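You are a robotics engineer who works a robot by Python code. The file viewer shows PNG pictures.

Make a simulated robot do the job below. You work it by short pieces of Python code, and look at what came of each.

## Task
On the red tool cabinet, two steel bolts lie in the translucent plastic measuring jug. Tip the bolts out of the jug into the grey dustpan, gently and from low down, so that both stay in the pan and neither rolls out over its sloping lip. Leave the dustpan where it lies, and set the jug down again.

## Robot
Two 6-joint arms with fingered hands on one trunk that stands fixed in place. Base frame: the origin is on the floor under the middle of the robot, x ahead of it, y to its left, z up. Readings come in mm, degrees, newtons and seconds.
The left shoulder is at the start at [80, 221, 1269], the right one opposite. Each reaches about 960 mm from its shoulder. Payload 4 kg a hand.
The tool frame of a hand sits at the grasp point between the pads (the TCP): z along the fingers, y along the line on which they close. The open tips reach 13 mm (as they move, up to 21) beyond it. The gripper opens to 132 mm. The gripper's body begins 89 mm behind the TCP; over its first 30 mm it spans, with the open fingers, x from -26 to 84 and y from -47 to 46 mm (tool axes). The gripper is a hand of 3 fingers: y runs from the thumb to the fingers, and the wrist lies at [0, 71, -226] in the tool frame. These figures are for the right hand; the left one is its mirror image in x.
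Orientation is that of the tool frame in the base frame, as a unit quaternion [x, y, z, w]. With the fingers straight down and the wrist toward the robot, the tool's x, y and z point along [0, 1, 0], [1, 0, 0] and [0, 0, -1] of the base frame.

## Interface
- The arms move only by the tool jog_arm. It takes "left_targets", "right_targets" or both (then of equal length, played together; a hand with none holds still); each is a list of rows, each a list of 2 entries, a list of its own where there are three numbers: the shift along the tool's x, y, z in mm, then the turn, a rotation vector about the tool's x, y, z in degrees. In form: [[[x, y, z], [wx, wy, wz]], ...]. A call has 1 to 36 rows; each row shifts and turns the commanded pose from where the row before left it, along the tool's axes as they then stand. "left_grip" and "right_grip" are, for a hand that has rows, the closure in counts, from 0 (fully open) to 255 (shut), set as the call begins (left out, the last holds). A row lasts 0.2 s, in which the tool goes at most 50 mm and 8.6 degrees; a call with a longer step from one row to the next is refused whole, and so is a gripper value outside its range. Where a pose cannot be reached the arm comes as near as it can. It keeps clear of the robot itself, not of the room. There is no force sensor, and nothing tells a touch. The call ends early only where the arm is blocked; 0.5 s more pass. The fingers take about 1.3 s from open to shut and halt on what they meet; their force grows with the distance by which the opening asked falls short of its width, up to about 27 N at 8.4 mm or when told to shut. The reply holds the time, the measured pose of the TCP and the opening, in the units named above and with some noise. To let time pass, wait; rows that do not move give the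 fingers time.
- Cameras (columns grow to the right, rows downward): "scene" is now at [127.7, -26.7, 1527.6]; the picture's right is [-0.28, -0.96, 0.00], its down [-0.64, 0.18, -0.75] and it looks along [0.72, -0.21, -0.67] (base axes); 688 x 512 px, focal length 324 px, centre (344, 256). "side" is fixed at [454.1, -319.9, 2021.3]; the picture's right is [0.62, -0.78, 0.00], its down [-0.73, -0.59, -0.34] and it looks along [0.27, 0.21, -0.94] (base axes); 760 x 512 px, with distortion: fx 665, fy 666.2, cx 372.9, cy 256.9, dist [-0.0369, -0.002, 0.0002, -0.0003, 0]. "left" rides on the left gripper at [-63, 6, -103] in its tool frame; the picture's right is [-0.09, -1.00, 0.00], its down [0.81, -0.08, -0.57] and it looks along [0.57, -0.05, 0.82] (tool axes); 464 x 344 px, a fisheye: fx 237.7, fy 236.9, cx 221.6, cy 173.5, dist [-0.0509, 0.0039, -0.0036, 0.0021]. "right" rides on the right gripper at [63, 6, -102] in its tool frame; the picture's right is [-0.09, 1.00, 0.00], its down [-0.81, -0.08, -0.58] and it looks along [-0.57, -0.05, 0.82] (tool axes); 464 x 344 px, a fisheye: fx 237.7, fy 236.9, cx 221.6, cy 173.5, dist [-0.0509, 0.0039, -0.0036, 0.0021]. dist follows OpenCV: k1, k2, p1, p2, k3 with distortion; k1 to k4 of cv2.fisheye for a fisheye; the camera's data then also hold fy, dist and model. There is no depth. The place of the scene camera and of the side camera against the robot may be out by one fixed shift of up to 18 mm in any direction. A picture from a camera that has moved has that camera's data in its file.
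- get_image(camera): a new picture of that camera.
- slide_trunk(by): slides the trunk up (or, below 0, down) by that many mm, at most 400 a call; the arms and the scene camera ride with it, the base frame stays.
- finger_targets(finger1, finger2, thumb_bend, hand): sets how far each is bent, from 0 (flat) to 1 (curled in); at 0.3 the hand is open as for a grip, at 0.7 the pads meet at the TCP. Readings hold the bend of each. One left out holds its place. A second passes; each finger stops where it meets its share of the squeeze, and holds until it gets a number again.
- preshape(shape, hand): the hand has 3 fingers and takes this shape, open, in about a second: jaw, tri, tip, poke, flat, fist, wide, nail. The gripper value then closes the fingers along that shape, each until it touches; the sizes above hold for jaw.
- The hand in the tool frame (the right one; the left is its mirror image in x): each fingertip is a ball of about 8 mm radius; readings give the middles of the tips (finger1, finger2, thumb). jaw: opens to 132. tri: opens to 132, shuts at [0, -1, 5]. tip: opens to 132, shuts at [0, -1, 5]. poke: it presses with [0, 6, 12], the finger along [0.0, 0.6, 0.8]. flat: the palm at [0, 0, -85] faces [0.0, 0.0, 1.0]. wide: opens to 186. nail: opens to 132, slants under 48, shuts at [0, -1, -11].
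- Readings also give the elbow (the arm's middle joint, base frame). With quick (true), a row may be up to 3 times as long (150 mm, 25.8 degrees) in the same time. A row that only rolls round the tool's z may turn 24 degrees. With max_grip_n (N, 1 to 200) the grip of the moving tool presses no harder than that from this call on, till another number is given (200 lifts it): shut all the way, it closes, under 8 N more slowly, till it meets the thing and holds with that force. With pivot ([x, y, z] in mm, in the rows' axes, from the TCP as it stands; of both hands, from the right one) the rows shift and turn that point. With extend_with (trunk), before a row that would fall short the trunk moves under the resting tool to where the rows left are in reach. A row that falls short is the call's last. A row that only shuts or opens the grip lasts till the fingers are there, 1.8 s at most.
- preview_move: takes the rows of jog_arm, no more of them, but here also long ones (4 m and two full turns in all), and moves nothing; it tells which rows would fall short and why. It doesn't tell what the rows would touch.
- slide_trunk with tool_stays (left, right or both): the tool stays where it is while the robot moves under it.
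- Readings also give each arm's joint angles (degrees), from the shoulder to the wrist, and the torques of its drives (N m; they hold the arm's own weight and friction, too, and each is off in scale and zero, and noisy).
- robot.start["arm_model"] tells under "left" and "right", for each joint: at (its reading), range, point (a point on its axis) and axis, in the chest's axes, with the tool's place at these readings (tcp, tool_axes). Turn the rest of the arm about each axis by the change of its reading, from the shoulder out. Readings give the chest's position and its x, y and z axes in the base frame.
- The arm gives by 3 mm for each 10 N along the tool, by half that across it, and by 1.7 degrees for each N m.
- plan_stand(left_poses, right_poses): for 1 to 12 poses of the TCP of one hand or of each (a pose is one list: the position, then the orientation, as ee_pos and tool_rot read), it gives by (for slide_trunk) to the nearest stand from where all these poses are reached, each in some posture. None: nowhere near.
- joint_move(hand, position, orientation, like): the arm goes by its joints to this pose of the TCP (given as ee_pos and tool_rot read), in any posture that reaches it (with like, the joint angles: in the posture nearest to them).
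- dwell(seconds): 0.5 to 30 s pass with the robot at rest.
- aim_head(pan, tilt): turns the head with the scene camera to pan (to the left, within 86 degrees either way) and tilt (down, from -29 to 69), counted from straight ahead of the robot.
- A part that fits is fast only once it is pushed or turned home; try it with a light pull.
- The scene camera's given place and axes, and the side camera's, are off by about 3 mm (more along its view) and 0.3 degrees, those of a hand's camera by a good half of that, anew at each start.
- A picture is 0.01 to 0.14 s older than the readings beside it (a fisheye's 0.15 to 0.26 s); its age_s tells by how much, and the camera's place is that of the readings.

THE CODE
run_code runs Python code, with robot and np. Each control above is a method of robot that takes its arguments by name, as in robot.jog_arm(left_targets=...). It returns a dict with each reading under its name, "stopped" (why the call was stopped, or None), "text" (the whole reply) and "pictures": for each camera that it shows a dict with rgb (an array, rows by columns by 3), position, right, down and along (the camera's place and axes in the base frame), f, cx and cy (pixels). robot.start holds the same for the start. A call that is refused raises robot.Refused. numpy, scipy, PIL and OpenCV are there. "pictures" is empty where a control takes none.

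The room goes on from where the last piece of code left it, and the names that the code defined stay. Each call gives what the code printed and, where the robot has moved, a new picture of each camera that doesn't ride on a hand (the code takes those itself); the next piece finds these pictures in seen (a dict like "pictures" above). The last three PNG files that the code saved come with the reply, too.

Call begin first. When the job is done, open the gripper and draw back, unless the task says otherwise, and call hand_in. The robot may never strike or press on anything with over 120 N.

Request:
begin()

```text
The code runs in /workdir/runs/start0.
time_s: 0.0
left_ee_pos: [574.6, 401.5, 738.7]
left_tool_rot: [0.684, 0.686, 0.224, 0.104]
left_finger_gap: 131.7
left_shape: jaw
left_bend: [0.3, 0.3, 0.3]
left_fingertips: [[-12.0, 74.3, 4.6], [11.8, 74.1, 5.3], [0.1, -75.5, 3.2]]
left_joint angles: [17.2, 15.0, 0.0, 90.2, -13.5, -114.7, -18.5]
left_joint torques: [0.49, 13.65, 0.43, 6.94, -0.13, -0.01, 0.02]
left_elbow: [209.6, 258.8, 916.8]
right_ee_pos: [238.8, -242.5, 1320.6]
right_tool_rot: [0.707, 0.707, 0.0, 0.0]
right_finger_gap: 132.0
right_shape: jaw
right_bend: [0.3, 0.3, 0.3]
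right_fingertips: [[12.1, 74.2, 5.3], [-11.8, 74.5, 5.0], [0.2, -75.7, 3.6]]
right_joint angles: [5.6, 79.3, 0.0, 132.8, 3.7, 108.2, -3.1]
right_joint torques: [-0.47, 17.29, 0.21, -3.53, 0.1, -0.62, -0.03]
right_elbow: [456.3, -256.8, 1239.8]
trunk travel left (down, up): [-521.0, 319.0]
chest position: [3.6, -0.3, 1269.5]
chest axes: [[1.0, -0.0002, -0.0028], [0.0002, 1.0, -0.0002], [0.0028, 0.0002, 1.0]]
head pan, tilt: [-16.1, 41.7]
at 0 s; pictures: scene, side
```

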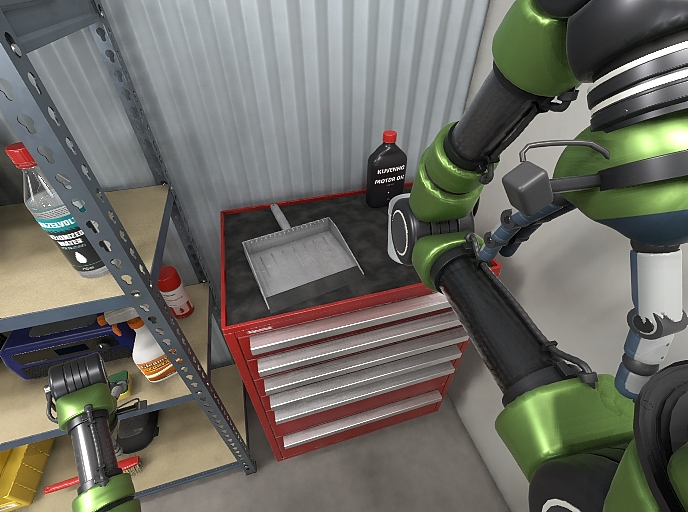

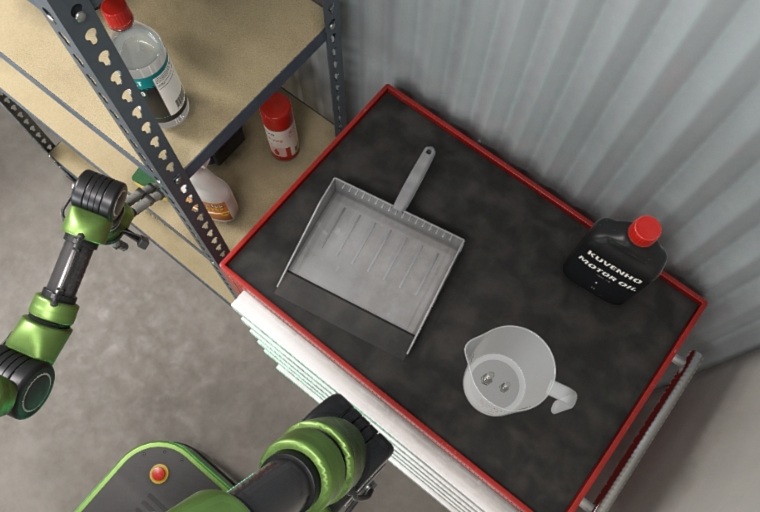

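```python
import json, os
from PIL import Image
print(robot.start.keys())
print(robot.start['arm_model'])
for k,v in robot.start['pictures'].items():
    print(k,{a:b for a,b in v.items() if a!='rgb'})
print(os.listdir('.'))
def crop(img,box,s,name):
    im=Image.fromarray(np.asarray(img).astype('uint8')).crop(box)
    im=im.resize((int(im.width*s),int(im.height*s)),Image.LANCZOS); im.save(name)
crop(robot.start['pictures']['side']['rgb'],(420,280,640,460),5,'a.png')
crop(robot.start['pictures']['side']['rgb'],(240,120,500,380),4,'b.png')
r=robot.get_image(camera='right')
print(r.keys())
p=r['pictures']['right']
print({a:b for a,b in p.items() if a!='rgb'})
crop(p['rgb'],(0,0,464,344),2,'c.png')
```

```text
dict_keys(['stopped', 'text', 'time_s', 'left_ee_pos', 'left_tool_rot', 'left_finger_gap', 'left_shape', 'left_bend', 'left_fingertips', 'left_joint angles', 'left_joint torques', 'left_elbow', 'right_ee_pos', 'right_tool_rot', 'right_finger_gap', 'right_shape', 'right_bend', 'right_fingertips', 'right_joint angles', 'right_joint torques', 'right_elbow', 'trunk travel left (down, up)', 'chest position', 'chest axes', 'head pan, tilt', 'pictures', 'arm_model'])
{'left': {'at': [17.19, 15.05, 0.0, 90.17, -13.46, -114.73, -18.46], 'range': [[-107.0, 107.0], [-66.0, 124.0], [0.0, 0.0], [2.0, 147.0], [-164.0, 164.0], [-115.0, 115.0], [-172.0, 172.0]], 'point': [[76.2, 220.5, 104.0], [76.5, 220.6, 0.4], [104.7, 229.2, -108.2], [205.5, 260.2, -351.5], [315.9, 294.4, -359.1], [530.1, 360.7, -297.4], [514.4, 371.3, -364.8]], 'axis': [[-0.0028, -0.0002, 1.0], [0.2955, -0.9553, 0.0006], [0.0, 0.0, 0.0], [0.2955, -0.9553, 0.0006], [-0.9211, -0.2851, -0.2651], [0.3464, -0.911, -0.2239], [0.224, -0.1514, 0.9628]], 'slides': [False, False, False, False, False, False, False], 'tcp':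 [569.7, 400.6, -527.1], 'tool_axes': [[-0.0401, 0.9856, 0.1643], [0.8899, -0.0396, 0.4544], [0.4543, 0.1644, -0.8755]]}, 'right': {'at': [5.58, 79.27, 0.0, 132.79, 3.75, 108.18, -3.11], 'range': [[-107.0, 107.0], [-66.0, 124.0], [0.0, 0.0], [2.0, 147.0], [-164.0, 164.0], [-115.0, 115.0], [-172.0, 172.0]], 'point': [[76.2, -221.1, 103.9], [76.5, -221.1, 0.3], [186.6, -231.8, -20.3], [450.3, -257.6, -31.2], [424.2, -255.1, 81.6], [300.8, -243.1, 278.4], [256.1, -243.1, 224.5]], 'axis': [[0.0028, 0.0002, -1.0], [-0.0972, -0.9953, -0.0005], [0.0, 0.0, 0.0], [-0.0972, -0.9953, -0.0005], [-0.5306, 0.0514, 0.8461], [-0.042, -0.9985, 0.0344], [-0.6388, 0.0004, -0.7694]], 'slides': [False, False, False, False, False, False, False], 'tcp': [231.3, -243.0, 52.4], 'tool_axes': [[0.0002, 1.0, 0.0003], [1.0, -0.0002, 0.0052], [0.0052, 0.0003, -1.0]]}}
scene {'position': array([ 127.7,  -26.7, 1527.6]), 'right': array([-0.2782, -0.9605,  0.001 ]), 'down': array([-0.6404,  0.1848, -0.7455]), 'along': array([ 0.7159, -0.208 , -0.6665]), 'f': 323.8, 'cx': 344.0, 'cy': 256.0, 'age_s': 0.039}
right {'position': array([ 245.5, -180.3, 1423. ]), 'right': array([ 9.957e-01, -9.310e-02, -7.000e-04]), 'down': array([-0.0758, -0.815 ,  0.5745]), 'along': array([-0.054 , -0.572 , -0.8185]), 'f': 237.7, 'cx': 221.6, 'cy': 173.5, 'fy': 236.9, 'dist': array([-0.0509,  0.0039, -0.0036,  0.0021]), 'model': 'fisheye', 'age_s': 0.204}
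left {'position': array([534.8, 322.2, 819.8]), 'right': array([-0.8846, -0.053 , -0.4634]), 'down': array([-0.359 ,  0.7114,  0.6041]), 'along': array([ 0.2976,  0.7008, -0.6483]), 'f': 237.7, 'cx': 221.6, 'cy': 173.5, 'fy': 236.9, 'dist': array([-0.0509,  0.0039, -0.0036,  0.0021]), 'model': 'fisheye', 'age_s': 0.219}
side {'position': array([ 454.1, -319.9, 2021.3]), 'right': array([ 0.6237, -0.7817,  0.    ]), 'down': array([-0.7349, -0.5864, -0.3407]), 'along': array([ 0.2663,  0.2125, -0.9402]), 'f': 665.0, 'cx': 372.9, 'cy': 256.9, 'fy': 666.2, 'dist': array([-0.0369, -0.002 ,  0.0002, -0.0003,  0.    ]), 'model': 'radial', 'age_s': 0.108}
['now.json', '.link', '.new', '.mark', '.shown', 'printed.txt', 'pics']
dict_keys(['stopped', 'text', 'taken', 'pictures'])
{'position': array([ 245.5, -180.3, 1423. ]), 'right': array([ 9.957e-01, -9.310e-02, -7.000e-04]), 'down': array([-0.0758, -0.815 ,  0.5745]), 'along': array([-0.054 , -0.572 , -0.8185]), 'f': 237.7, 'cx': 221.6, 'cy': 173.5, 'fy': 236.9, 'dist': array([-0.0509,  0.0039, -0.0036,  0.0021]), 'model': 'fisheye', 'age_s': 0.204}
at 0 s; pictures: a.png, b.png, c.png
```

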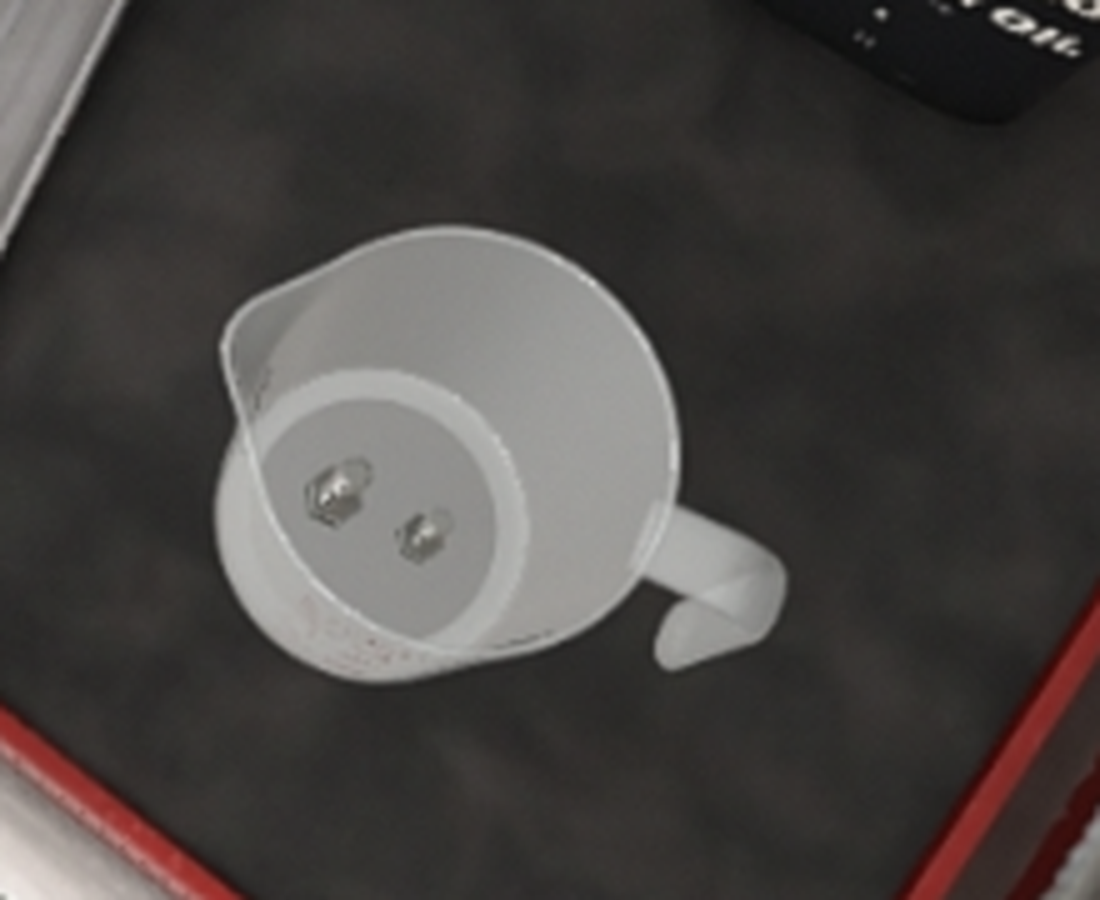

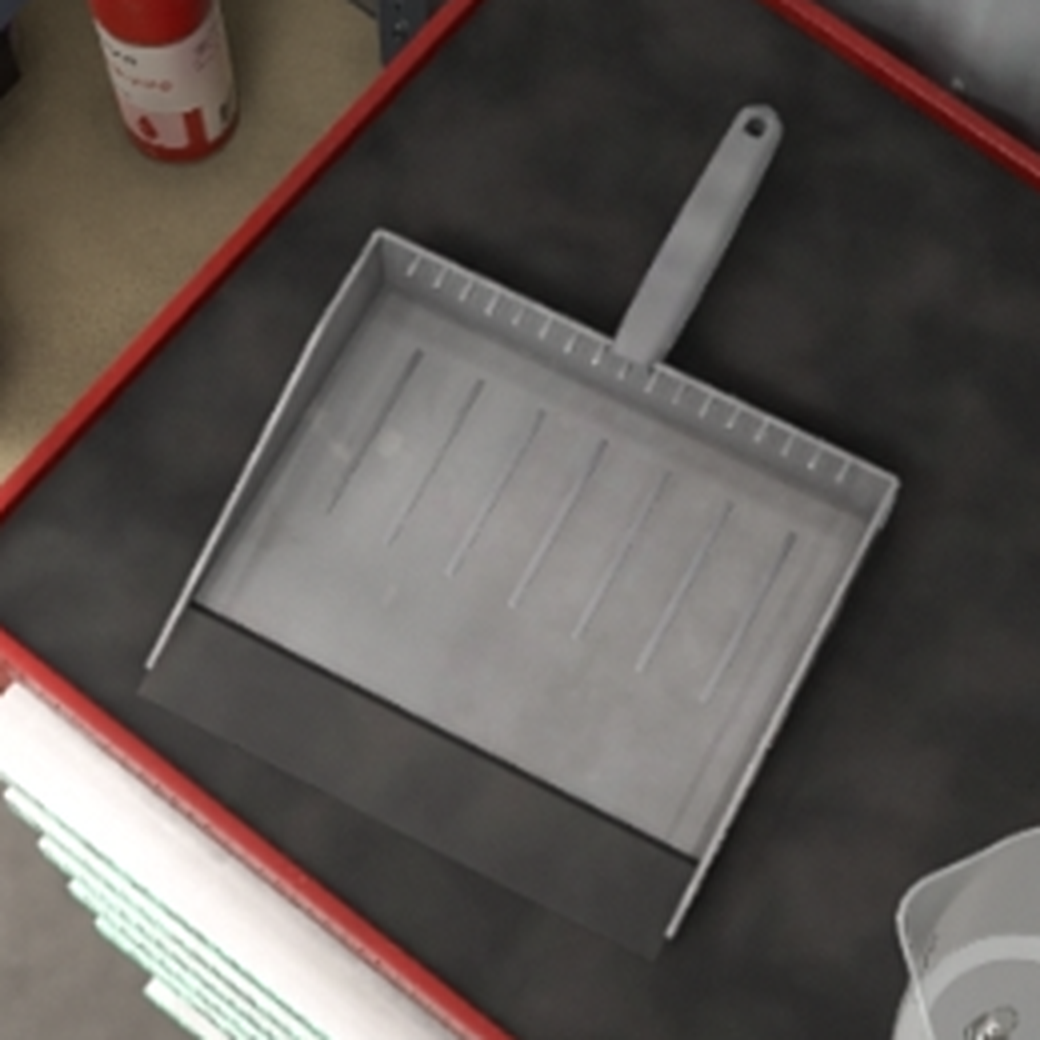

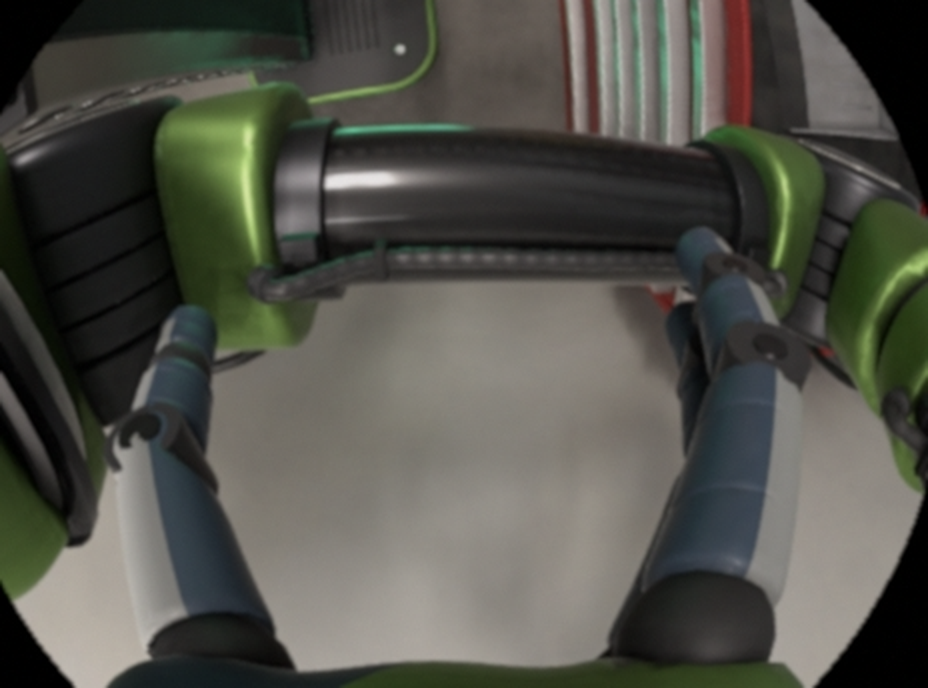

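```python
import cv2
from scipy.spatial.transform import Rotation as Rot
np.set_printoptions(precision=2,suppress=True,linewidth=160)
def camK(c): return np.array([[c['f'],0,c['cx']],[0,c.get('fy',c['f']),c['cy']],[0,0,1.]])
def camR(c): return np.array([c['right'],c['down'],c['along']],float).T
def ray(c,uv):
    uv=np.array(uv,float).reshape(1,1,2)
    m=c.get('model')
    if m=='fisheye': n=cv2.fisheye.undistortPoints(uv,camK(c),np.array(c['dist'],float)).ravel()
    elif m=='radial': n=cv2.undistortPoints(uv,camK(c),np.array(c['dist'],float)).ravel()
    else: n=np.array([(uv[0,0,0]-c['cx'])/c['f'],(uv[0,0,1]-c['cy'])/c['f']])
    d=camR(c)@np.array([n[0],n[1],1.]); return np.array(c['position'],float),d/np.linalg.norm(d)
def proj(c,P):
    P=np.atleast_2d(np.array(P,float)); q=(P-np.array(c['position']))@camR(c)
    m=c.get('model')
    if m=='fisheye':
        r=np.hypot(q[:,0],q[:,1]); th=np.arctan2(r,q[:,2]); k=c['dist']
        td=th*(1+k[0]*th**2+k[1]*th**4+k[2]*th**6+k[3]*th**8)
        return np.c_[c['f']*td*q[:,0]/(r+1e-9)+c['cx'],c['fy']*td*q[:,1]/(r+1e-9)+c['cy']]
    if m=='radial':
        return cv2.projectPoints(q.reshape(-1,1,3),np.zeros(3),np.zeros(3),camK(c),np.array(c['dist'],float))[0].reshape(-1,2)
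    return np.c_[c['f']*q[:,0]/q[:,2]+c['cx'],c['f']*q[:,1]/q[:,2]+c['cy']]
def tri(*obs):
    A=np.zeros((3,3));b=np.zeros(3);rs=[]
    for c,uv in obs:
        o,d=ray(c,uv);M=np.eye(3)-np.outer(d,d);A+=M;b+=M@o;rs.append((o,M))
    P=np.linalg.solve(A,b); return P,[round(float(np.linalg.norm(M@(P-o))),1) for o,M in rs]
def onz(c,uv,z):
    o,d=ray(c,uv); return o+d*(z-o[2])/d[2]
sc0=robot.start['pictures']['scene']; sd0=robot.start['pictures']['side']
for n,a,b in [('cabBL',(221,211),(388,85)),('cabFL',(223,331),(221,265)),('panBL',(242,243),(335,178)),('panBR',(329,217),(464,240.5)),('hole',(274,206),(429,151)),('panFL',(269,311),(277,287)),('panFR',(364,274),(407,354)),('cap',(390,133),(647,229))]:
    print(n,*tri((sc0,a),(sd0,b)))
crop(sc0['rgb'],(200,120,520,360),4,'a.png')
```

```text
cabBL [1035.34  106.08  967.38] [2.3, 2.3]
cabFL [581.65 107.19 962.48] [3.5, 3.5]
panBL [ 813.11   47.39 1002.52] [2.4, 2.4]
panBR [ 854.95 -191.95 1008.5 ] [2.5, 2.5]
hole [ 949.2   -50.41 1011.72] [3.8, 3.8]
panFL [612.06   9.3  957.78] [3.4, 3.4]
panFR [ 656.8  -229.28  964.52] [2.4, 2.4]
cap [ 957.54 -399.77 1182.25] [1.0, 1.0]
at 0 s; pictures: a.png
```

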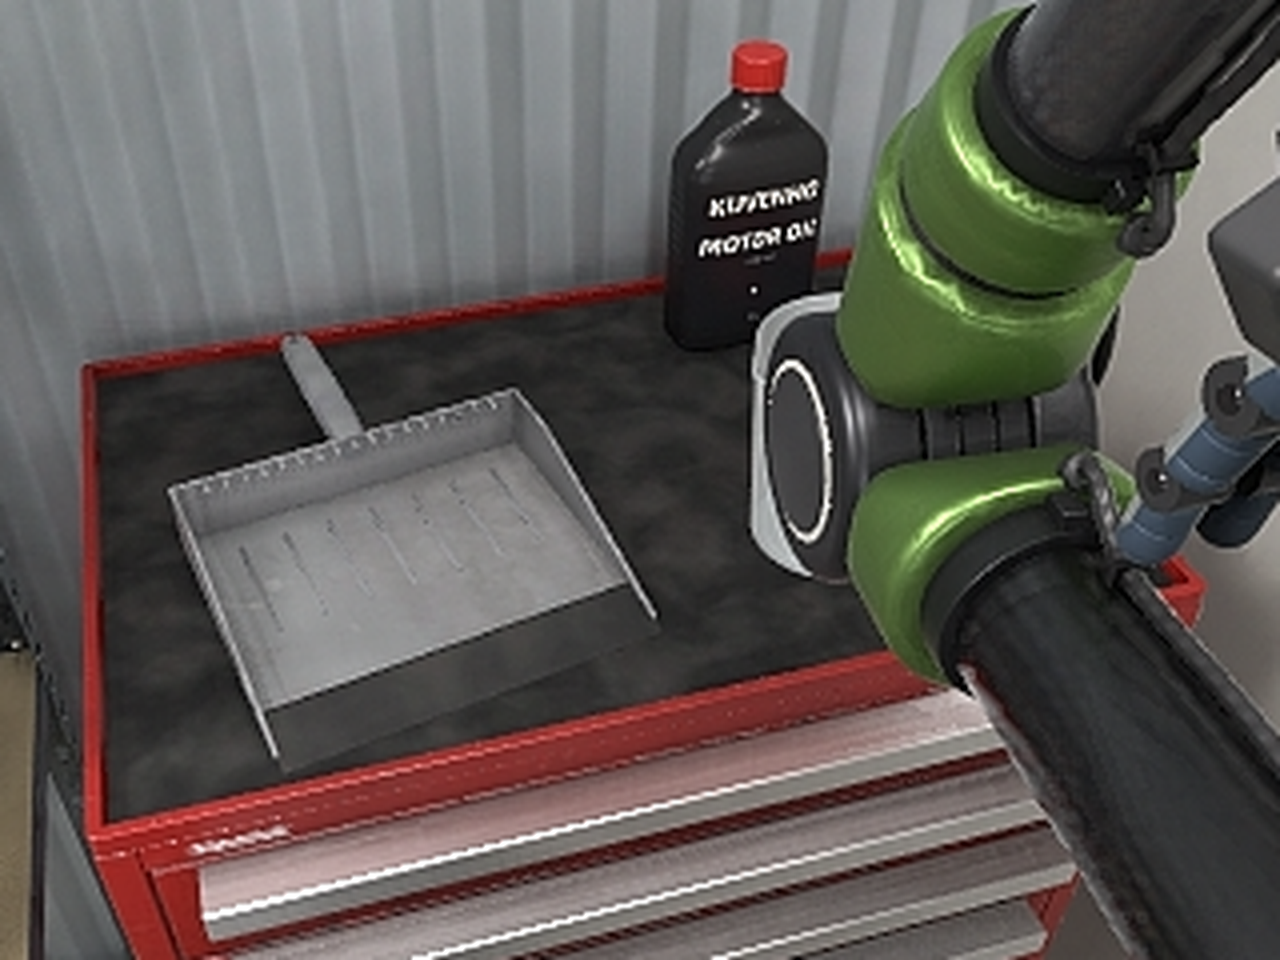

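```python
def sp(x,y): return (420+x/5-0.4,280+y/5-0.4)
for z in (950,955,960):
    print(z,'base c',onz(sd0,sp(372,527),z),'L',onz(sd0,sp(216,520),z),'R',onz(sd0,sp(528,525),z))
rim=[(450,227),(540,248),(610,295),(660,370),(679,450),(668,520),(620,595),(560,635),(480,655),(400,640),(320,590),(270,510)]
def fitc(P):
    A=np.c_[2*P[:,:2],np.ones(len(P))]; s=np.linalg.lstsq(A,(P[:,:2]**2).sum(1),rcond=None)[0]; return s[:2],np.sqrt(s[2]+s[0]**2+s[1]**2)
for z in (1060,1080,1090,1100,1110,1120):
    P=np.array([onz(sd0,sp(*p),z) for p in rim]); print(z,fitc(P),'spout',onz(sd0,sp(228,330),z),'handle',onz(sd0,sp(780,590),z))
for n,p in [('cabBR',(708,303)),('cabFR?',(582,510))]: print(n,onz(sd0,p,965))
print('wall floor',onz(sc0,(447,395),0),onz(sc0,(510,510),0), onz(sd0,(700,370),0),onz(sd0,(759,348),0))
print('cab bottom', onz(sc0,(440,410),100))
AM=robot.start['arm_model']['right']
CH0=np.array(robot.start['chest position']); CA=np.array(robot.start['chest axes']).T
def fk(q,chest=None,hand='right',pts=False):
    A=robot.start['arm_model'][hand]
    chest=CH0 if chest is None else np.array(chest)
    R=np.eye(3);t=np.zeros(3);J=[]
    for i in range(7):
        p=np.array(A['point'][i]); J.append(CA@(R@p+t)+chest)
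        if i==2: continue
        a=np.array(A['axis'][i]);a=a/np.linalg.norm(a)
        Ri=Rot.from_rotvec(a*np.radians(q[i]-A['at'][i])).as_matrix()
        t=R@(p-Ri@p)+t; R=R@Ri
    P=CA@(R@np.array(A['tcp'])+t)+chest; T=CA@R@np.array(A['tool_axes']).T
    return (P,T,np.array(J)) if pts else (P,T)
print(fk(robot.start['right_joint angles'],pts=True))
print(fk([0,0,0,0,0,0,0],pts=True))
print(fk([0,0,0,90,0,0,0],pts=True))
```

```text
950 base c [ 708.13 -366.01  950.  ] L [ 678.73 -325.39  950.  ] R [ 739.9  -405.04  950.  ]
955 base c [ 706.95 -365.79  955.  ] L [ 677.68 -325.36  955.  ] R [ 738.57 -404.65  955.  ]
960 base c [ 705.76 -365.58  960.  ] L [ 676.64 -325.34  960.  ] R [ 737.24 -404.25  960.  ]
1060 (array([ 720.27, -367.3 ]), np.float64(62.149360421179104)) spout [ 702.82 -294.87 1060.  ] handle [ 740.28 -463.78 1060.  ]
1080 (array([ 714.73, -366.31]), np.float64(60.85633305363336)) spout [ 697.65 -295.39 1080.  ] handle [ 734.33 -460.79 1080.  ]
1090 (array([ 711.96, -365.82]), np.float64(60.20981936985501)) spout [ 695.06 -295.65 1090.  ] handle [ 731.35 -459.29 1090.  ]
1100 (array([ 709.2 , -365.32]), np.float64(59.56330568608238)) spout [ 692.47 -295.91 1100.  ] handle [ 728.37 -457.8  1100.  ]
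1110 (array([ 706.43, -364.83]), np.float64(58.91679200230356)) spout [ 689.89 -296.17 1110.  ] handle [ 725.4 -456.3 1110. ]
1120 (array([ 703.66, -364.34]), np.float64(58.27027831852933)) spout [ 687.3  -296.43 1120.  ] handle [ 722.42 -454.8  1120.  ]
cabBR [1037.62 -568.06  965.  ]
cabFR? [ 634.14 -576.87  965.  ]
wall floor [ 673.7  -699.26    0.  ] [ 214.32 -705.08    0.  ] [1365.66 -880.1     0.  ] [1542.68 -993.81   -0.  ]
cab bottom [ 587.61 -592.94  100.  ]
(array([ 235.04, -243.25, 1321.32]), array([[ 0.,  1.,  0.],
       [ 1., -0.,  0.],
       [ 0.,  0., -1.]]), array([[  80.05, -221.39, 1373.23],
       [  80.06, -221.42, 1269.63],
       [ 190.1 , -232.18, 1248.78],
       [ 453.77, -258.13, 1237.29],
       [ 427.9 , -255.58, 1350.14],
       [ 304.92, -243.46, 1547.2 ],
       [ 260.13, -243.4 , 1493.38]]))
(array([ 170.88, -221.31,  334.35]), array([[ 0.  ,  0.77,  0.64],
       [ 1.  , -0.  ,  0.  ],
       [ 0.  ,  0.64, -0.77]]), array([[  80.05, -221.39, 1373.23],
       [  80.06, -221.41, 1269.63],
       [  80.1 , -221.37, 1157.11],
       [ 118.  , -221.42,  894.65],
       [  80.04, -221.4 ,  785.24],
       [  80.  , -221.35,  552.64],
       [  80.04, -221.37,  482.61]]))
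(array([ 678.29, -221.41,  947.53]), array([[ 0.  , -0.64,  0.77],
       [ 1.  ,  0.  , -0.  ],
       [-0.  ,  0.77,  0.64]]), array([[  80.05, -221.39, 1373.23],
       [  80.06, -221.41, 1269.63],
       [  80.1 , -221.37, 1157.11],
       [ 118.  , -221.42,  894.65],
       [ 227.41, -221.43,  856.69],
       [ 460.01, -221.42,  856.65],
       [ 530.03, -221.45,  856.69]]))
at 0 s; pictures: none, as the robot has not moved
```

```python
from scipy.optimize import least_squares
IDX=[0,1,3,4,5,6]
RNG=np.array(AM['range'])[IDX]
def full(q6): q=np.zeros(7);q[IDX]=q6;return q
def ik(P,T,q0,chest=None):
    def f(q6):
        p,t=fk(full(q6),chest); return np.r_[p-P,Rot.from_matrix(T.T@t).as_rotvec()*300]
    x0=np.clip(np.array(q0,float)[IDX],RNG[:,0]+.01,RNG[:,1]-.01)
    s=least_squares(f,x0,bounds=(RNG[:,0],RNG[:,1])); return full(s.x),np.linalg.norm(s.fun)
def ikall(P,T,chest=None):
    out=[]
    for a in (-120,-40,40,120):
        for b in (-60,60):
            for c in (-120,0,120):
                q,e=ik(P,T,[20,20,0,80,a,b,c],chest)
                if e<1 and not any(np.abs(q-o).max()<2 for o in out): out.append(q)
    return out
def Rz(a): return Rot.from_euler('z',a,degrees=True).as_matrix()
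def Rx(a): return Rot.from_euler('x',a,degrees=True).as_matrix()
def Ry(a): return Rot.from_euler('y',a,degrees=True).as_matrix()
T0=np.array([[0,0,1],[0,-1,0],[1,0,0.]]).T  # x up, y to -Y, z forward
for name,P,T in [('view',[500,-440,1150],Rz(12)@T0),('pre',[620,-480,1050],Rz(12)@T0),('grasp',[727,-458,1050],Rz(12)@T0),('pour',[760,-130,1120],Rz(12)@Rx(-115)@T0),('pour-30',[730,-130,1120],Rz(-25)@Rx(-115)@T0),('mid-30',[700,-250,1130],Rz(-25)@Rx(-60)@T0)]:
  for dz in (0,120):
    for q in ikall(np.array(P,float),T,CH0+[0,0,dz]):
        J=fk(q,CH0+[0,0,dz],pts=True)[2]
        print(name,dz,q.round(0),'elbow',J[3].round(0),'wrist',J[5].round(0))
```

```text
view 0 [  57.   16.    0.  122.  -75.  103. -130.] elbow [ 156. -340.  920.] wrist [ 294. -556. 1150.]
view 0 [  57.   16.    0.  122.  105. -103.   50.] elbow [ 156. -340.  920.] wrist [ 294. -556. 1150.]
view 120 [  57.    6.    0.  112.  -80.  107. -150.] elbow [ 122. -287. 1021.] wrist [ 294. -556. 1150.]
view 120 [  57.    6.    0.  112.   99. -107.   30.] elbow [ 122. -287. 1021.] wrist [ 294. -556. 1150.]
pre 0 [  48.   22.    0.   93.  -86.   99. -154.] elbow [ 198. -353.  937.] wrist [ 414. -596. 1050.]
pre 0 [ 48.  22.   0.  93.  94. -99.  26.] elbow [ 198. -353.  937.] wrist [ 414. -596. 1050.]
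pre 120 [  48.   19.    0.   78.   91. -100.    7.] elbow [ 185. -339. 1047.] wrist [ 414. -596. 1050.]
grasp 0 [  39.   32.    0.   78.  -90.   91. -160.] elbow [ 259. -365.  971.] wrist [ 521. -574. 1050.]
grasp 0 [ 39.  32.   0.  78.  90. -91.  20.] elbow [ 259. -365.  971.] wrist [ 521. -574. 1050.]
grasp 120 [ 39.  30.   0.  60.  90. -91.   0.] elbow [ 254. -360. 1085.] wrist [ 521. -574. 1050.]
pour 0 [ -9.  27.   0. 112. -14. -86. -20.] elbow [ 282. -189.  953.] wrist [ 533. -148. 1184.]
pour 120 [ -9.  17.   0. 104. -15. -68. -16.] elbow [ 224. -198. 1042.] wrist [ 533. -148. 1184.]
pour-30 0 [ -25.   32.    0.  102.  -51. -102.   12.] elbow [ 291. -123.  974.] wrist [ 538.   -8. 1184.]
pour-30 0 [ -25.   32.    0.  102.  129.  102. -168.] elbow [ 291. -123.  974.] wrist [ 538.   -8. 1184.]
pour-30 120 [-25.  23.   0.  94. -50. -91.  25.] elbow [ 247. -144. 1061.] wrist [ 538.   -8. 1184.]
pour-30 120 [ -25.   23.    0.   94.  130.   91. -155.] elbow [ 247. -143. 1061.] wrist [ 538.   -8. 1184.]
mid-30 0 [ -5.  21.   0. 123.  -6. -89.  41.] elbow [ 252. -207.  935.] wrist [ 481. -187. 1191.]
mid-30 120 [ -5.  10.   0. 115.  -6. -69.  43.] elbow [ 180. -213. 1026.] wrist [ 481. -187. 1191.]
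at 0 s; pictures: none, as the robot has not moved
```

```python
p=robot.get_image(camera='left')['pictures']['left']
crop(p['rgb'],(0,0,464,344),2,'c.png')
qs=np.array(robot.start['right_joint angles'])
for P in ([520,-300,1250],[480,-260,1300]):
  for q in ikall(np.array(P,float),Rz(0)@T0):
    print('target',P,q.round(0))
    for s in np.linspace(0,1,9):
        p_,t_,J=fk(qs+(q-qs)*s,pts=True); print('  ',p_.round(0),J[3].round(0),J[5].round(0))
```

```text
at 0 s; pictures: c.png
```

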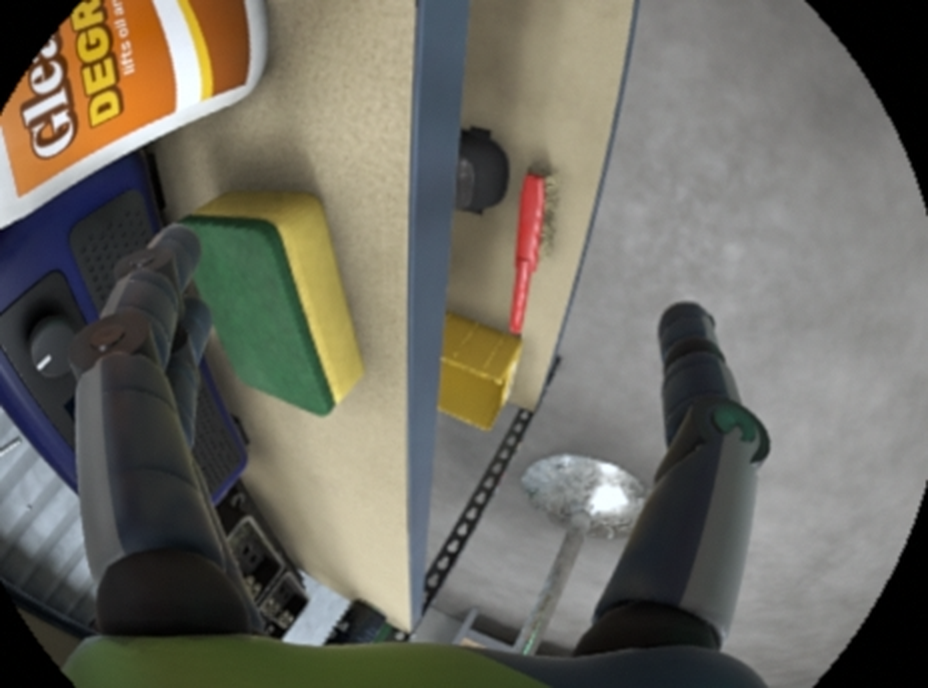

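```python
for P,T in (([620,-330,1250],T0),([520,-400,1180],Rz(0)@T0),([560,-380,1180],Rz(5)@T0)):
  for q in ikall(np.array(P,float),T):
    print('target',P,q.round(0))
    for s in np.linspace(0,1,9):
        p_,t_,J=fk(qs+(q-qs)*s,pts=True); print('  ',p_.round(0),J[3].round(0),J[5].round(0))
print(tri((sc0,(167,184)),(sd0,(328,27))))
print(tri((sc0,(135,300)),(sd0,(185,172))))
```

```text
target [620, -330, 1250] [  30.   26.    0.  132. -109.   82. -111.]
   [ 235. -243. 1321.] [ 454. -258. 1237.] [ 305. -243. 1547.]
   [ 241. -186. 1315.] [ 445. -277. 1194.] [ 335. -260. 1519.]
   [ 272. -135. 1321.] [ 430. -294. 1151.] [ 360. -279. 1488.]
   [ 328. -103. 1333.] [ 410. -308. 1110.] [ 379. -300. 1453.]
   [ 400.  -97. 1340.] [ 386. -319. 1071.] [ 394. -321. 1415.]
   [ 477. -122. 1338.] [ 356. -326. 1035.] [ 403. -343. 1376.]
   [ 546. -175. 1322.] [ 324. -328. 1002.] [ 406. -364. 1335.]
   [ 596. -248. 1291.] [ 288. -326.  973.] [ 403. -384. 1293.]
   [ 620. -330. 1250.] [ 251. -319.  948.] [ 394. -401. 1250.]
target [620, -330, 1250] [ 30.  26.   0. 132.  71. -82.  69.]
   [ 235. -243. 1321.] [ 454. -258. 1237.] [ 305. -243. 1547.]
   [ 159. -291. 1364.] [ 445. -277. 1194.] [ 335. -260. 1519.]
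   [ 134. -338. 1450.] [ 430. -294. 1151.] [ 360. -279. 1487.]
   [ 176. -378. 1544.] [ 410. -308. 1110.] [ 379. -300. 1453.]
   [ 279. -404. 1605.] [ 385. -319. 1071.] [ 394. -321. 1415.]
   [ 413. -411. 1602.] [ 356. -326. 1035.] [ 403. -343. 1376.]
   [ 536. -398. 1529.] [ 323. -328. 1002.] [ 405. -364. 1335.]
   [ 612. -368. 1401.] [ 288. -326.  973.] [ 403. -384. 1293.]
   [ 620. -330. 1250.] [ 251. -319.  948.] [ 394. -401. 1250.]
target [520, -400, 1180] [  49.   12.    0.  136.  -91.   90. -122.]
   [ 235. -243. 1321.] [ 454. -258. 1237.] [ 305. -243. 1547.]
   [ 243. -198. 1306.] [ 440. -292. 1183.] [ 337. -272. 1510.]
   [ 272. -161. 1303.] [ 416. -321. 1130.] [ 360. -305. 1469.]
   [ 322. -143. 1304.] [ 382. -343. 1080.] [ 373. -340. 1424.]
   [ 383. -151. 1301.] [ 341. -357. 1034.] [ 375. -375. 1376.]
   [ 444. -187. 1290.] [ 296. -361.  994.] [ 368. -408. 1327.]
   [ 493. -248. 1266.] [ 248. -354.  959.] [ 351. -436. 1277.]
   [ 520. -323. 1228.] [ 200. -336.  931.] [ 326. -457. 1228.]
   [ 520. -400. 1180.] [ 155. -308.  911.] [ 294. -471. 1180.]
target [520, -400, 1180] [ 49.  12.   0. 136.  89. -90.  58.]
   [ 235. -243. 1321.] [ 454. -258. 1237.] [ 305. -243. 1547.]
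   [ 155. -301. 1362.] [ 440. -292. 1183.] [ 337. -272. 1510.]
   [ 130. -357. 1449.] [ 416. -321. 1130.] [ 360. -304. 1469.]
   [ 177. -409. 1537.] [ 382. -343. 1080.] [ 373. -340. 1424.]
   [ 280. -452. 1579.] [ 341. -357. 1034.] [ 375. -375. 1376.]
   [ 403. -478. 1550.] [ 296. -361.  994.] [ 367. -407. 1327.]
   [ 502. -479. 1454.] [ 248. -354.  959.] [ 350. -436. 1277.]
   [ 544. -451. 1319.] [ 200. -336.  931.] [ 326. -457. 1228.]
   [ 520. -400. 1180.] [ 155. -308.  911.] [ 294. -471. 1180.]
target [560, -380, 1180] [  44.   16.    0.  130.  -91.   89. -124.]
   [ 235. -243. 1321.] [ 454. -258. 1237.] [ 305. -243. 1547.]
   [ 244. -196. 1310.] [ 441. -287. 1186.] [ 340. -269. 1514.]
   [ 275. -156. 1311.] [ 420. -313. 1135.] [ 367. -299. 1475.]
   [ 326. -135. 1315.] [ 391. -334. 1088.] [ 386. -332. 1432.]
   [ 392. -140. 1314.] [ 354. -347. 1044.] [ 395. -365. 1385.]
   [ 459. -173. 1302.] [ 313. -353. 1004.] [ 394. -398. 1335.]
   [ 515. -231. 1276.] [ 269. -349.  970.] [ 385. -428. 1284.]
   [ 550. -303. 1234.] [ 224. -337.  941.] [ 367. -452. 1232.]
   [ 560. -380. 1180.] [ 179. -316.  919.] [ 341. -470. 1180.]
target [560, -380, 1180] [ 44.  16.   0. 130.  89. -89.  56.]
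   [ 235. -243. 1321.] [ 454. -258. 1237.] [ 305. -243. 1547.]
   [ 158. -299. 1366.] [ 441. -287. 1186.] [ 340. -269. 1514.]
   [ 138. -356. 1456.] [ 420. -313. 1135.] [ 367. -299. 1475.]
   [ 193. -407. 1546.] [ 391. -334. 1088.] [ 386. -332. 1432.]
   [ 305. -447. 1588.] [ 354. -347. 1044.] [ 395. -365. 1385.]
   [ 436. -468. 1557.] [ 313. -353. 1004.] [ 394. -398. 1335.]
   [ 540. -463. 1459.] [ 269. -349.  970.] [ 385. -428. 1284.]
   [ 585. -431. 1321.] [ 224. -337.  941.] [ 367. -452. 1232.]
   [ 560. -380. 1180.] [ 179. -316.  919.] [ 341. -470. 1180.]
(array([ 992.37,  208.29, 1097.92]), [1.4, 1.4])
(array([ 659.78,  255.91, 1018.99]), [5.8, 5.8])
at 0 s; pictures: none, as the robot has not moved
```

```python
ST={}
def upd(r):
    ST.update({k:v for k,v in r.items() if k not in('pictures','text')}); return r
def show(r=None):
    if r is not None: upd(r)
    print('t',ST['time_s'],'stopped',ST['stopped'],'pos',ST['right_ee_pos'],'rot',ST['right_tool_rot'],'gap',ST['right_finger_gap'],'bend',ST['right_bend'],'\n q',ST['right_joint angles'],'tau',ST['right_joint torques'],'chest',ST['chest position'],'left',ST['left_ee_pos'])
def cur(): return np.array(ST['right_ee_pos']),Rot.from_quat(ST['right_tool_rot']).as_matrix()
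def quat(T): return Rot.from_matrix(T).as_quat().tolist()
upd(robot.start)
try:
    r=robot.joint_move(hand='right',position=[560,-380,1180],orientation=quat(Rz(5)@T0),like=[44,16,0,130,89,-89,56]); print(r['text']); show(r)
except robot.Refused as e: print('refused',e)
```

```text
refused it found no way there; nothing moved
at 0 s; pictures: scene, side
```

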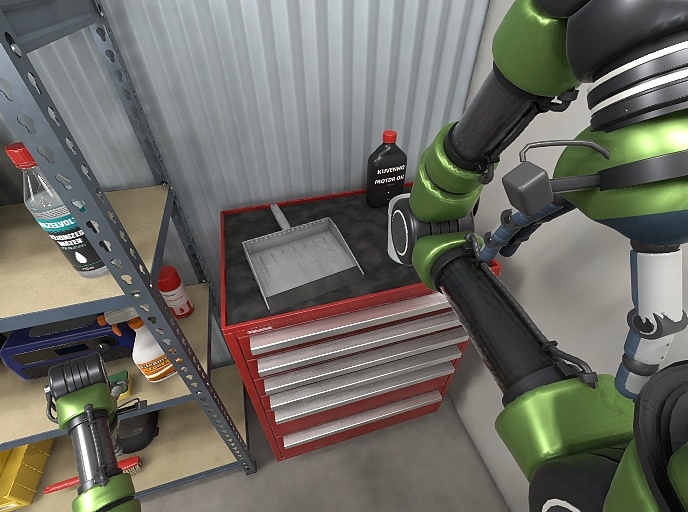

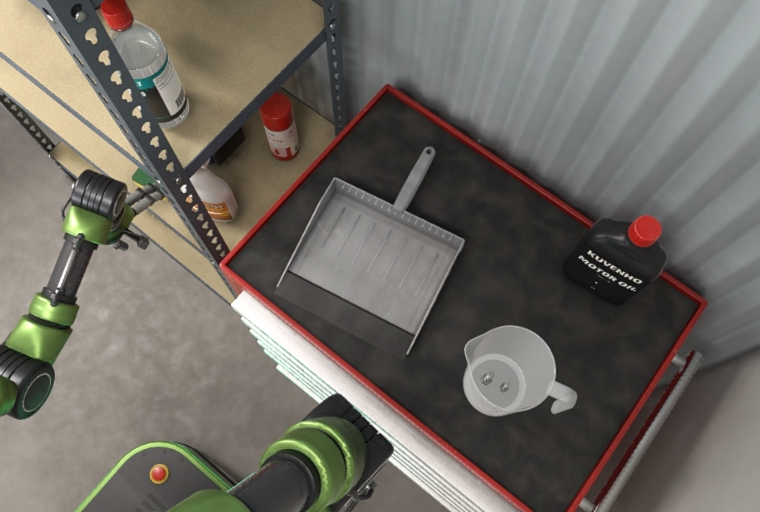

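```python
W=[qs,np.array([12,55,0,120,10,60,0.]),np.array([18,40,0,120,20,15,10.]),np.array([24,30,0,122,35,-35,25.]),np.array([34,22,0,126,62,-65,42.]),np.array([44,16,0,130,89,-89,56.])]
for a,b in zip(W[:-1],W[1:]):
    print('seg')
    for s in np.linspace(0,1,4):
        p_,t_,J=fk(a+(b-a)*s,pts=True); print('  ',p_.round(0),t_[:,2].round(2),J[3].round(0),J[5].round(0))
```

```text
seg
   [ 235. -243. 1321.] [ 0.  0. -1.] [ 454. -258. 1237.] [ 305. -243. 1547.]
   [ 196. -256. 1354.] [-0.47  0.01 -0.88] [ 444. -271. 1185.] [ 365. -260. 1519.]
   [ 193. -272. 1413.] [-0.83  0.03 -0.55] [ 426. -282. 1134.] [ 420. -281. 1478.]
   [ 237. -296. 1473.] [-1.    0.04 -0.09] [ 402. -290. 1086.] [ 468. -304. 1423.]
seg
   [ 237. -296. 1473.] [-1.    0.04 -0.09] [ 402. -290. 1086.] [ 468. -304. 1423.]
   [ 276. -327. 1513.] [-0.97 -0.03  0.25] [ 382. -297. 1058.] [ 476. -320. 1388.]
   [ 335. -361. 1536.] [-0.82 -0.12  0.56] [ 361. -302. 1031.] [ 481. -336. 1352.]
   [ 408. -395. 1536.] [-0.58 -0.21  0.79] [ 337. -305. 1007.] [ 482. -352. 1315.]
seg
   [ 408. -395. 1536.] [-0.58 -0.21  0.79] [ 337. -305. 1007.] [ 482. -352. 1315.]
   [ 481. -427. 1521.] [-0.26 -0.33  0.91] [ 319. -308.  992.] [ 476. -365. 1292.]
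   [ 552. -448. 1480.] [ 0.08 -0.42  0.91] [ 300. -311.  977.] [ 468. -378. 1270.]
   [ 612. -457. 1415.] [ 0.41 -0.45  0.79] [ 281. -311.  964.] [ 459. -390. 1248.]
seg
   [ 612. -457. 1415.] [ 0.41 -0.45  0.79] [ 281. -311.  964.] [ 459. -390. 1248.]
   [ 629. -465. 1366.] [ 0.61 -0.46  0.65] [ 263. -316.  954.] [ 441. -408. 1233.]
   [ 636. -462. 1315.] [ 0.77 -0.42  0.49] [ 244. -319.  945.] [ 422. -424. 1220.]
   [ 631. -447. 1266.] [ 0.89 -0.32  0.32] [ 226. -320.  936.] [ 403. -439. 1206.]
seg
   [ 631. -447. 1266.] [ 0.89 -0.32  0.32] [ 226. -320.  936.] [ 403. -439. 1206.]
   [ 615. -430. 1234.] [ 0.96 -0.2   0.2 ] [ 210. -321.  930.] [ 383. -452. 1198.]
   [ 591. -408. 1207.] [ 0.99 -0.07  0.09] [ 195. -320.  925.] [ 362. -464. 1190.]
   [ 560. -385. 1183.] [1.   0.08 0.  ] [ 181. -319.  920.] [ 341. -473. 1182.]
at 0 s; pictures: none, as the robot has not moved
```

```python
def jm(q):
    P,T=fk(q,ST['chest position'])
    r=robot.joint_move(hand='right',position=P.tolist(),orientation=quat(T),like=list(map(float,q))); show(r); return r
for w in W[1:]:
    try:
        r=jm(w)
        if r['stopped'] or np.abs(np.array(ST['right_joint angles'])-w).max()>15: print('off'); break
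    except robot.Refused as e: print('refused',w,e); break
def hand(name='h.png',s=2):
    p=robot.get_image(camera='right')['pictures']['right']; crop(p['rgb'],(0,0,464,344),s,name); return p
h1=hand()
```

```text
refused [ 12.  55.   0. 120.  10.  60.   0.] it found no way there; nothing moved
at 0 s; pictures: scene, side, h.png
```

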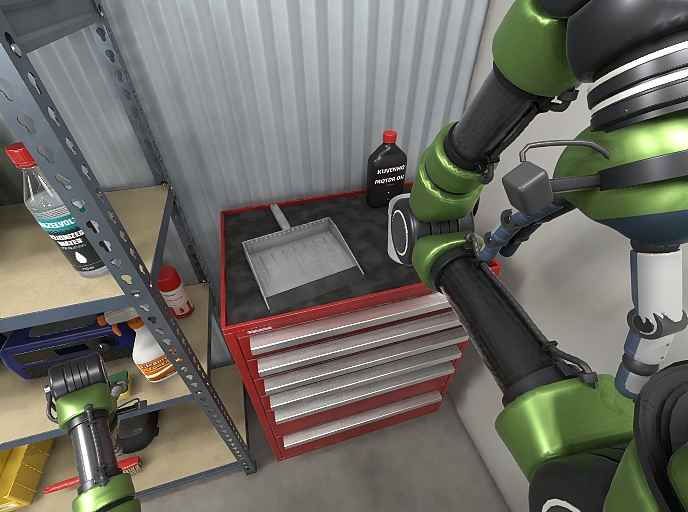

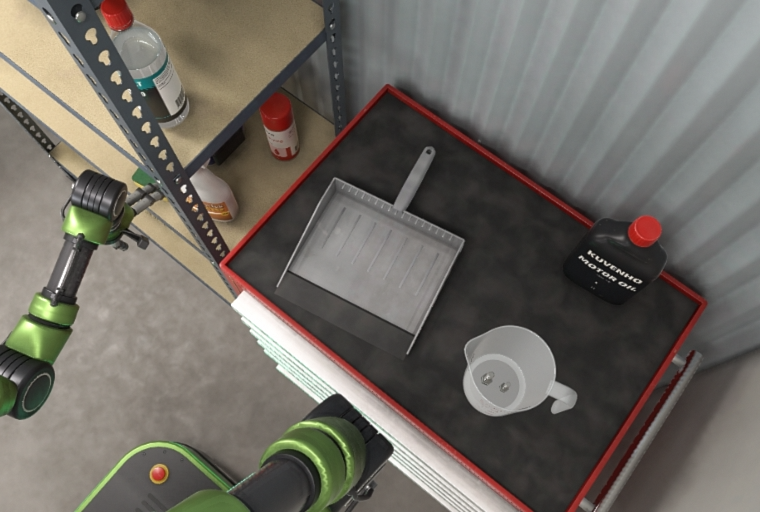

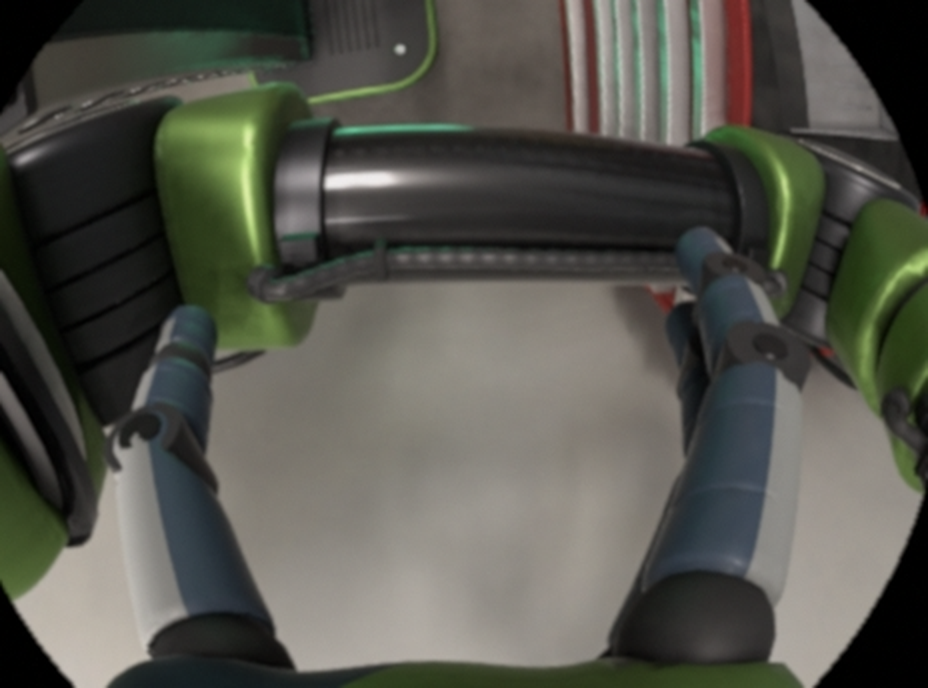

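```python
def rows_from(poses,start):
    P0,R0=start;rows=[]
    for P,T in poses:
        rows.append([(R0.T@(np.array(P)-P0)).tolist(),np.degrees(Rot.from_matrix(R0.T@T).as_rotvec()).tolist()]);P0,R0=np.array(P),T
    return rows
def interp(a,b,dmax=25,amax=5,n=None,ease=False):
    rv=Rot.from_matrix(a[1].T@b[1]).as_rotvec(); d=np.array(b[0],float)-a[0]
    if n is None: n=max(1,int(np.ceil(max(np.linalg.norm(d)/dmax,np.degrees(np.linalg.norm(rv))/amax)*(1.5 if ease else 1))))
    ss=np.arange(1,n+1)/n
    if ease: ss=ss*ss*(3-2*ss)
    return [(a[0]+d*s,a[1]@Rot.from_rotvec(rv*s).as_matrix()) for s in ss]
def jpath(qa,qb,n): return [fk(qa+(qb-qa)*s,ST['chest position']) for s in np.arange(1,n+1)/n]
qa=np.array([10,70,0,105,5,85,0.])
pa=jpath(qs,qa,10)
print([p[0].round(0) for p in pa])
rows=rows_from(pa,fk(qs))
print(robot.preview_move(right_targets=rows)['text'])
```

```text
[array([ 231., -245., 1333.]), array([ 229., -248., 1345.]), array([ 228., -250., 1359.]), array([ 229., -253., 1373.]), array([ 232., -256., 1388.]), array([ 237., -259., 1403.]), array([ 244., -262., 1418.]), array([ 253., -266., 1434.]), array([ 264., -271., 1448.]), array([ 277., -276., 1463.])]
right hand would fall short: row 1, 2, 3, 4, 5, 6, 7, 8, 9, 10 (row 1: the arm would meet the robot's body; short by 10.0 mm and 5.0 degrees; another posture of the arm reaches the last pose; with extend_with the robot looks for a place from which the rows are in reach)
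right fingertips at the last pose, as now bent (base frame): [[313.0, -266.0, 1395.0], [311.0, -290.0, 1395.0], [238.0, -272.0, 1525.0]]
at 0 s; pictures: scene, side
```

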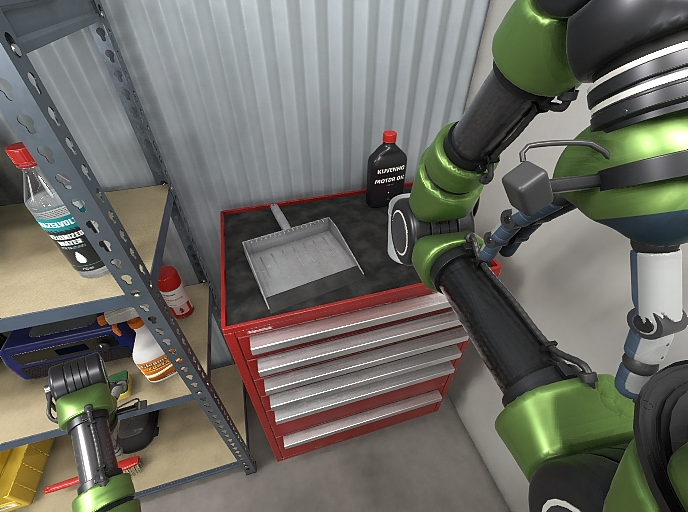

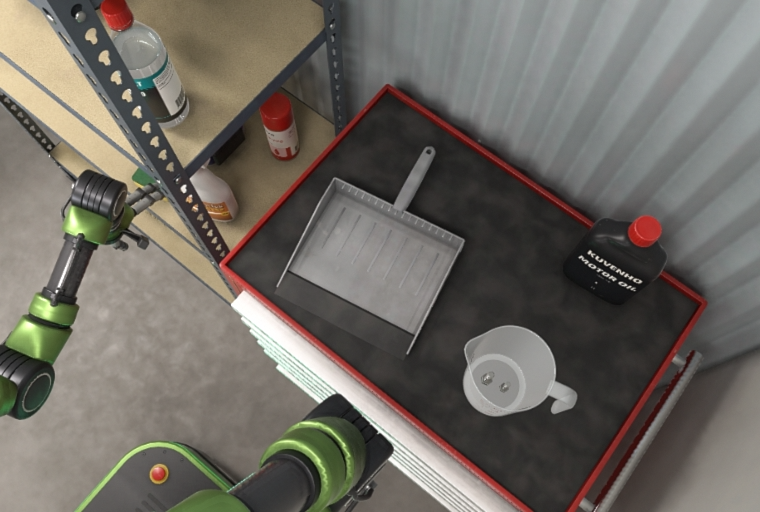

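```python
for name,qa in [('elbow',qs+[0,0,0,-25,0,0,0]),('elbow+sh',qs+[0,-15,0,-25,0,0,0]),('yaw',qs+[15,-10,0,-20,0,0,0])]:
    pa=jpath(qs,qa,8); print(name,pa[-1][0].round(0),robot.preview_move(right_targets=rows_from(pa,fk(qs)))['text'])
P,T=cur()
for d in ([60,0,0],[0,0,60],[0,-60,0],[60,0,60],[40,-40,40]):
    print(d,robot.preview_move(right_targets=rows_from(interp((P,T),(P+d,T),dmax=15),(P,T)))['text'])
```

```text
elbow [ 291. -249. 1406.] every row is in reach
right fingertips at the last pose, as now bent (base frame): [[358.0, -236.0, 1370.0], [358.0, -260.0, 1369.0], [223.0, -249.0, 1433.0]]
elbow+sh [ 319. -251. 1346.] every row is in reach
right fingertips at the last pose, as now bent (base frame): [[375.0, -237.0, 1295.0], [374.0, -261.0, 1293.0], [261.0, -252.0, 1390.0]]
yaw [ 280. -304. 1355.] every row is in reach
right fingertips at the last pose, as now bent (base frame): [[346.0, -307.0, 1313.0], [339.0, -330.0, 1312.0], [218.0, -287.0, 1388.0]]
[60, 0, 0] right hand would fall short: row 3, 4 (row 3: joint 5 at its end (1 is at the shoulder); short by 10.0 mm and 0.0 degrees; no clear posture reaches the last pose from here; it does with the tool turned by [0.0, 15.0, 0.0] degrees about the base axes; with extend_with the robot looks for a place from which the rows are in reach)
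right fingertips at the last pose, as now bent (base frame): [[371.0, -231.0, 1315.0], [371.0, -255.0, 1315.0], [222.0, -243.0, 1316.0]]
[0, 0, 60] every row is in reach
right fingertips at the last pose, as now bent (base frame): [[311.0, -231.0, 1375.0], [311.0, -255.0, 1375.0], [162.0, -243.0, 1376.0]]
[0, -60, 0] every row is in reach
right fingertips at the last pose, as now bent (base frame): [[311.0, -291.0, 1315.0], [311.0, -315.0, 1315.0], [162.0, -303.0, 1316.0]]
[60, 0, 60] right hand would fall short: row 5, 6 (row 5: joint 5 at its end (1 is at the shoulder); short by 15.0 mm and 0.0 degrees; no clear posture reaches the last pose from here; it does with the tool turned by [0.0, 15.0, 0.0] degrees about the base axes; with extend_with the robot looks for a place from which the rows are in reach)
right fingertips at the last pose, as now bent (base frame): [[371.0, -231.0, 1375.0], [371.0, -255.0, 1375.0], [222.0, -243.0, 1376.0]]
[40, -40, 40] right hand would fall short: row 5 (row 5: joint 5 at its end (1 is at the shoulder); short by 13.0 mm and 0.0 degrees; no clear posture reaches the last pose from here; it does with the tool turned by [0.0, 15.0, 0.0] degrees about the base axes; with extend_with the robot looks for a place from which the rows are in reach)
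right fingertips at the last pose, as now bent (base frame): [[351.0, -271.0, 1355.0], [351.0, -295.0, 1355.0], [202.0, -283.0, 1356.0]]
at 0 s; pictures: scene, side
```

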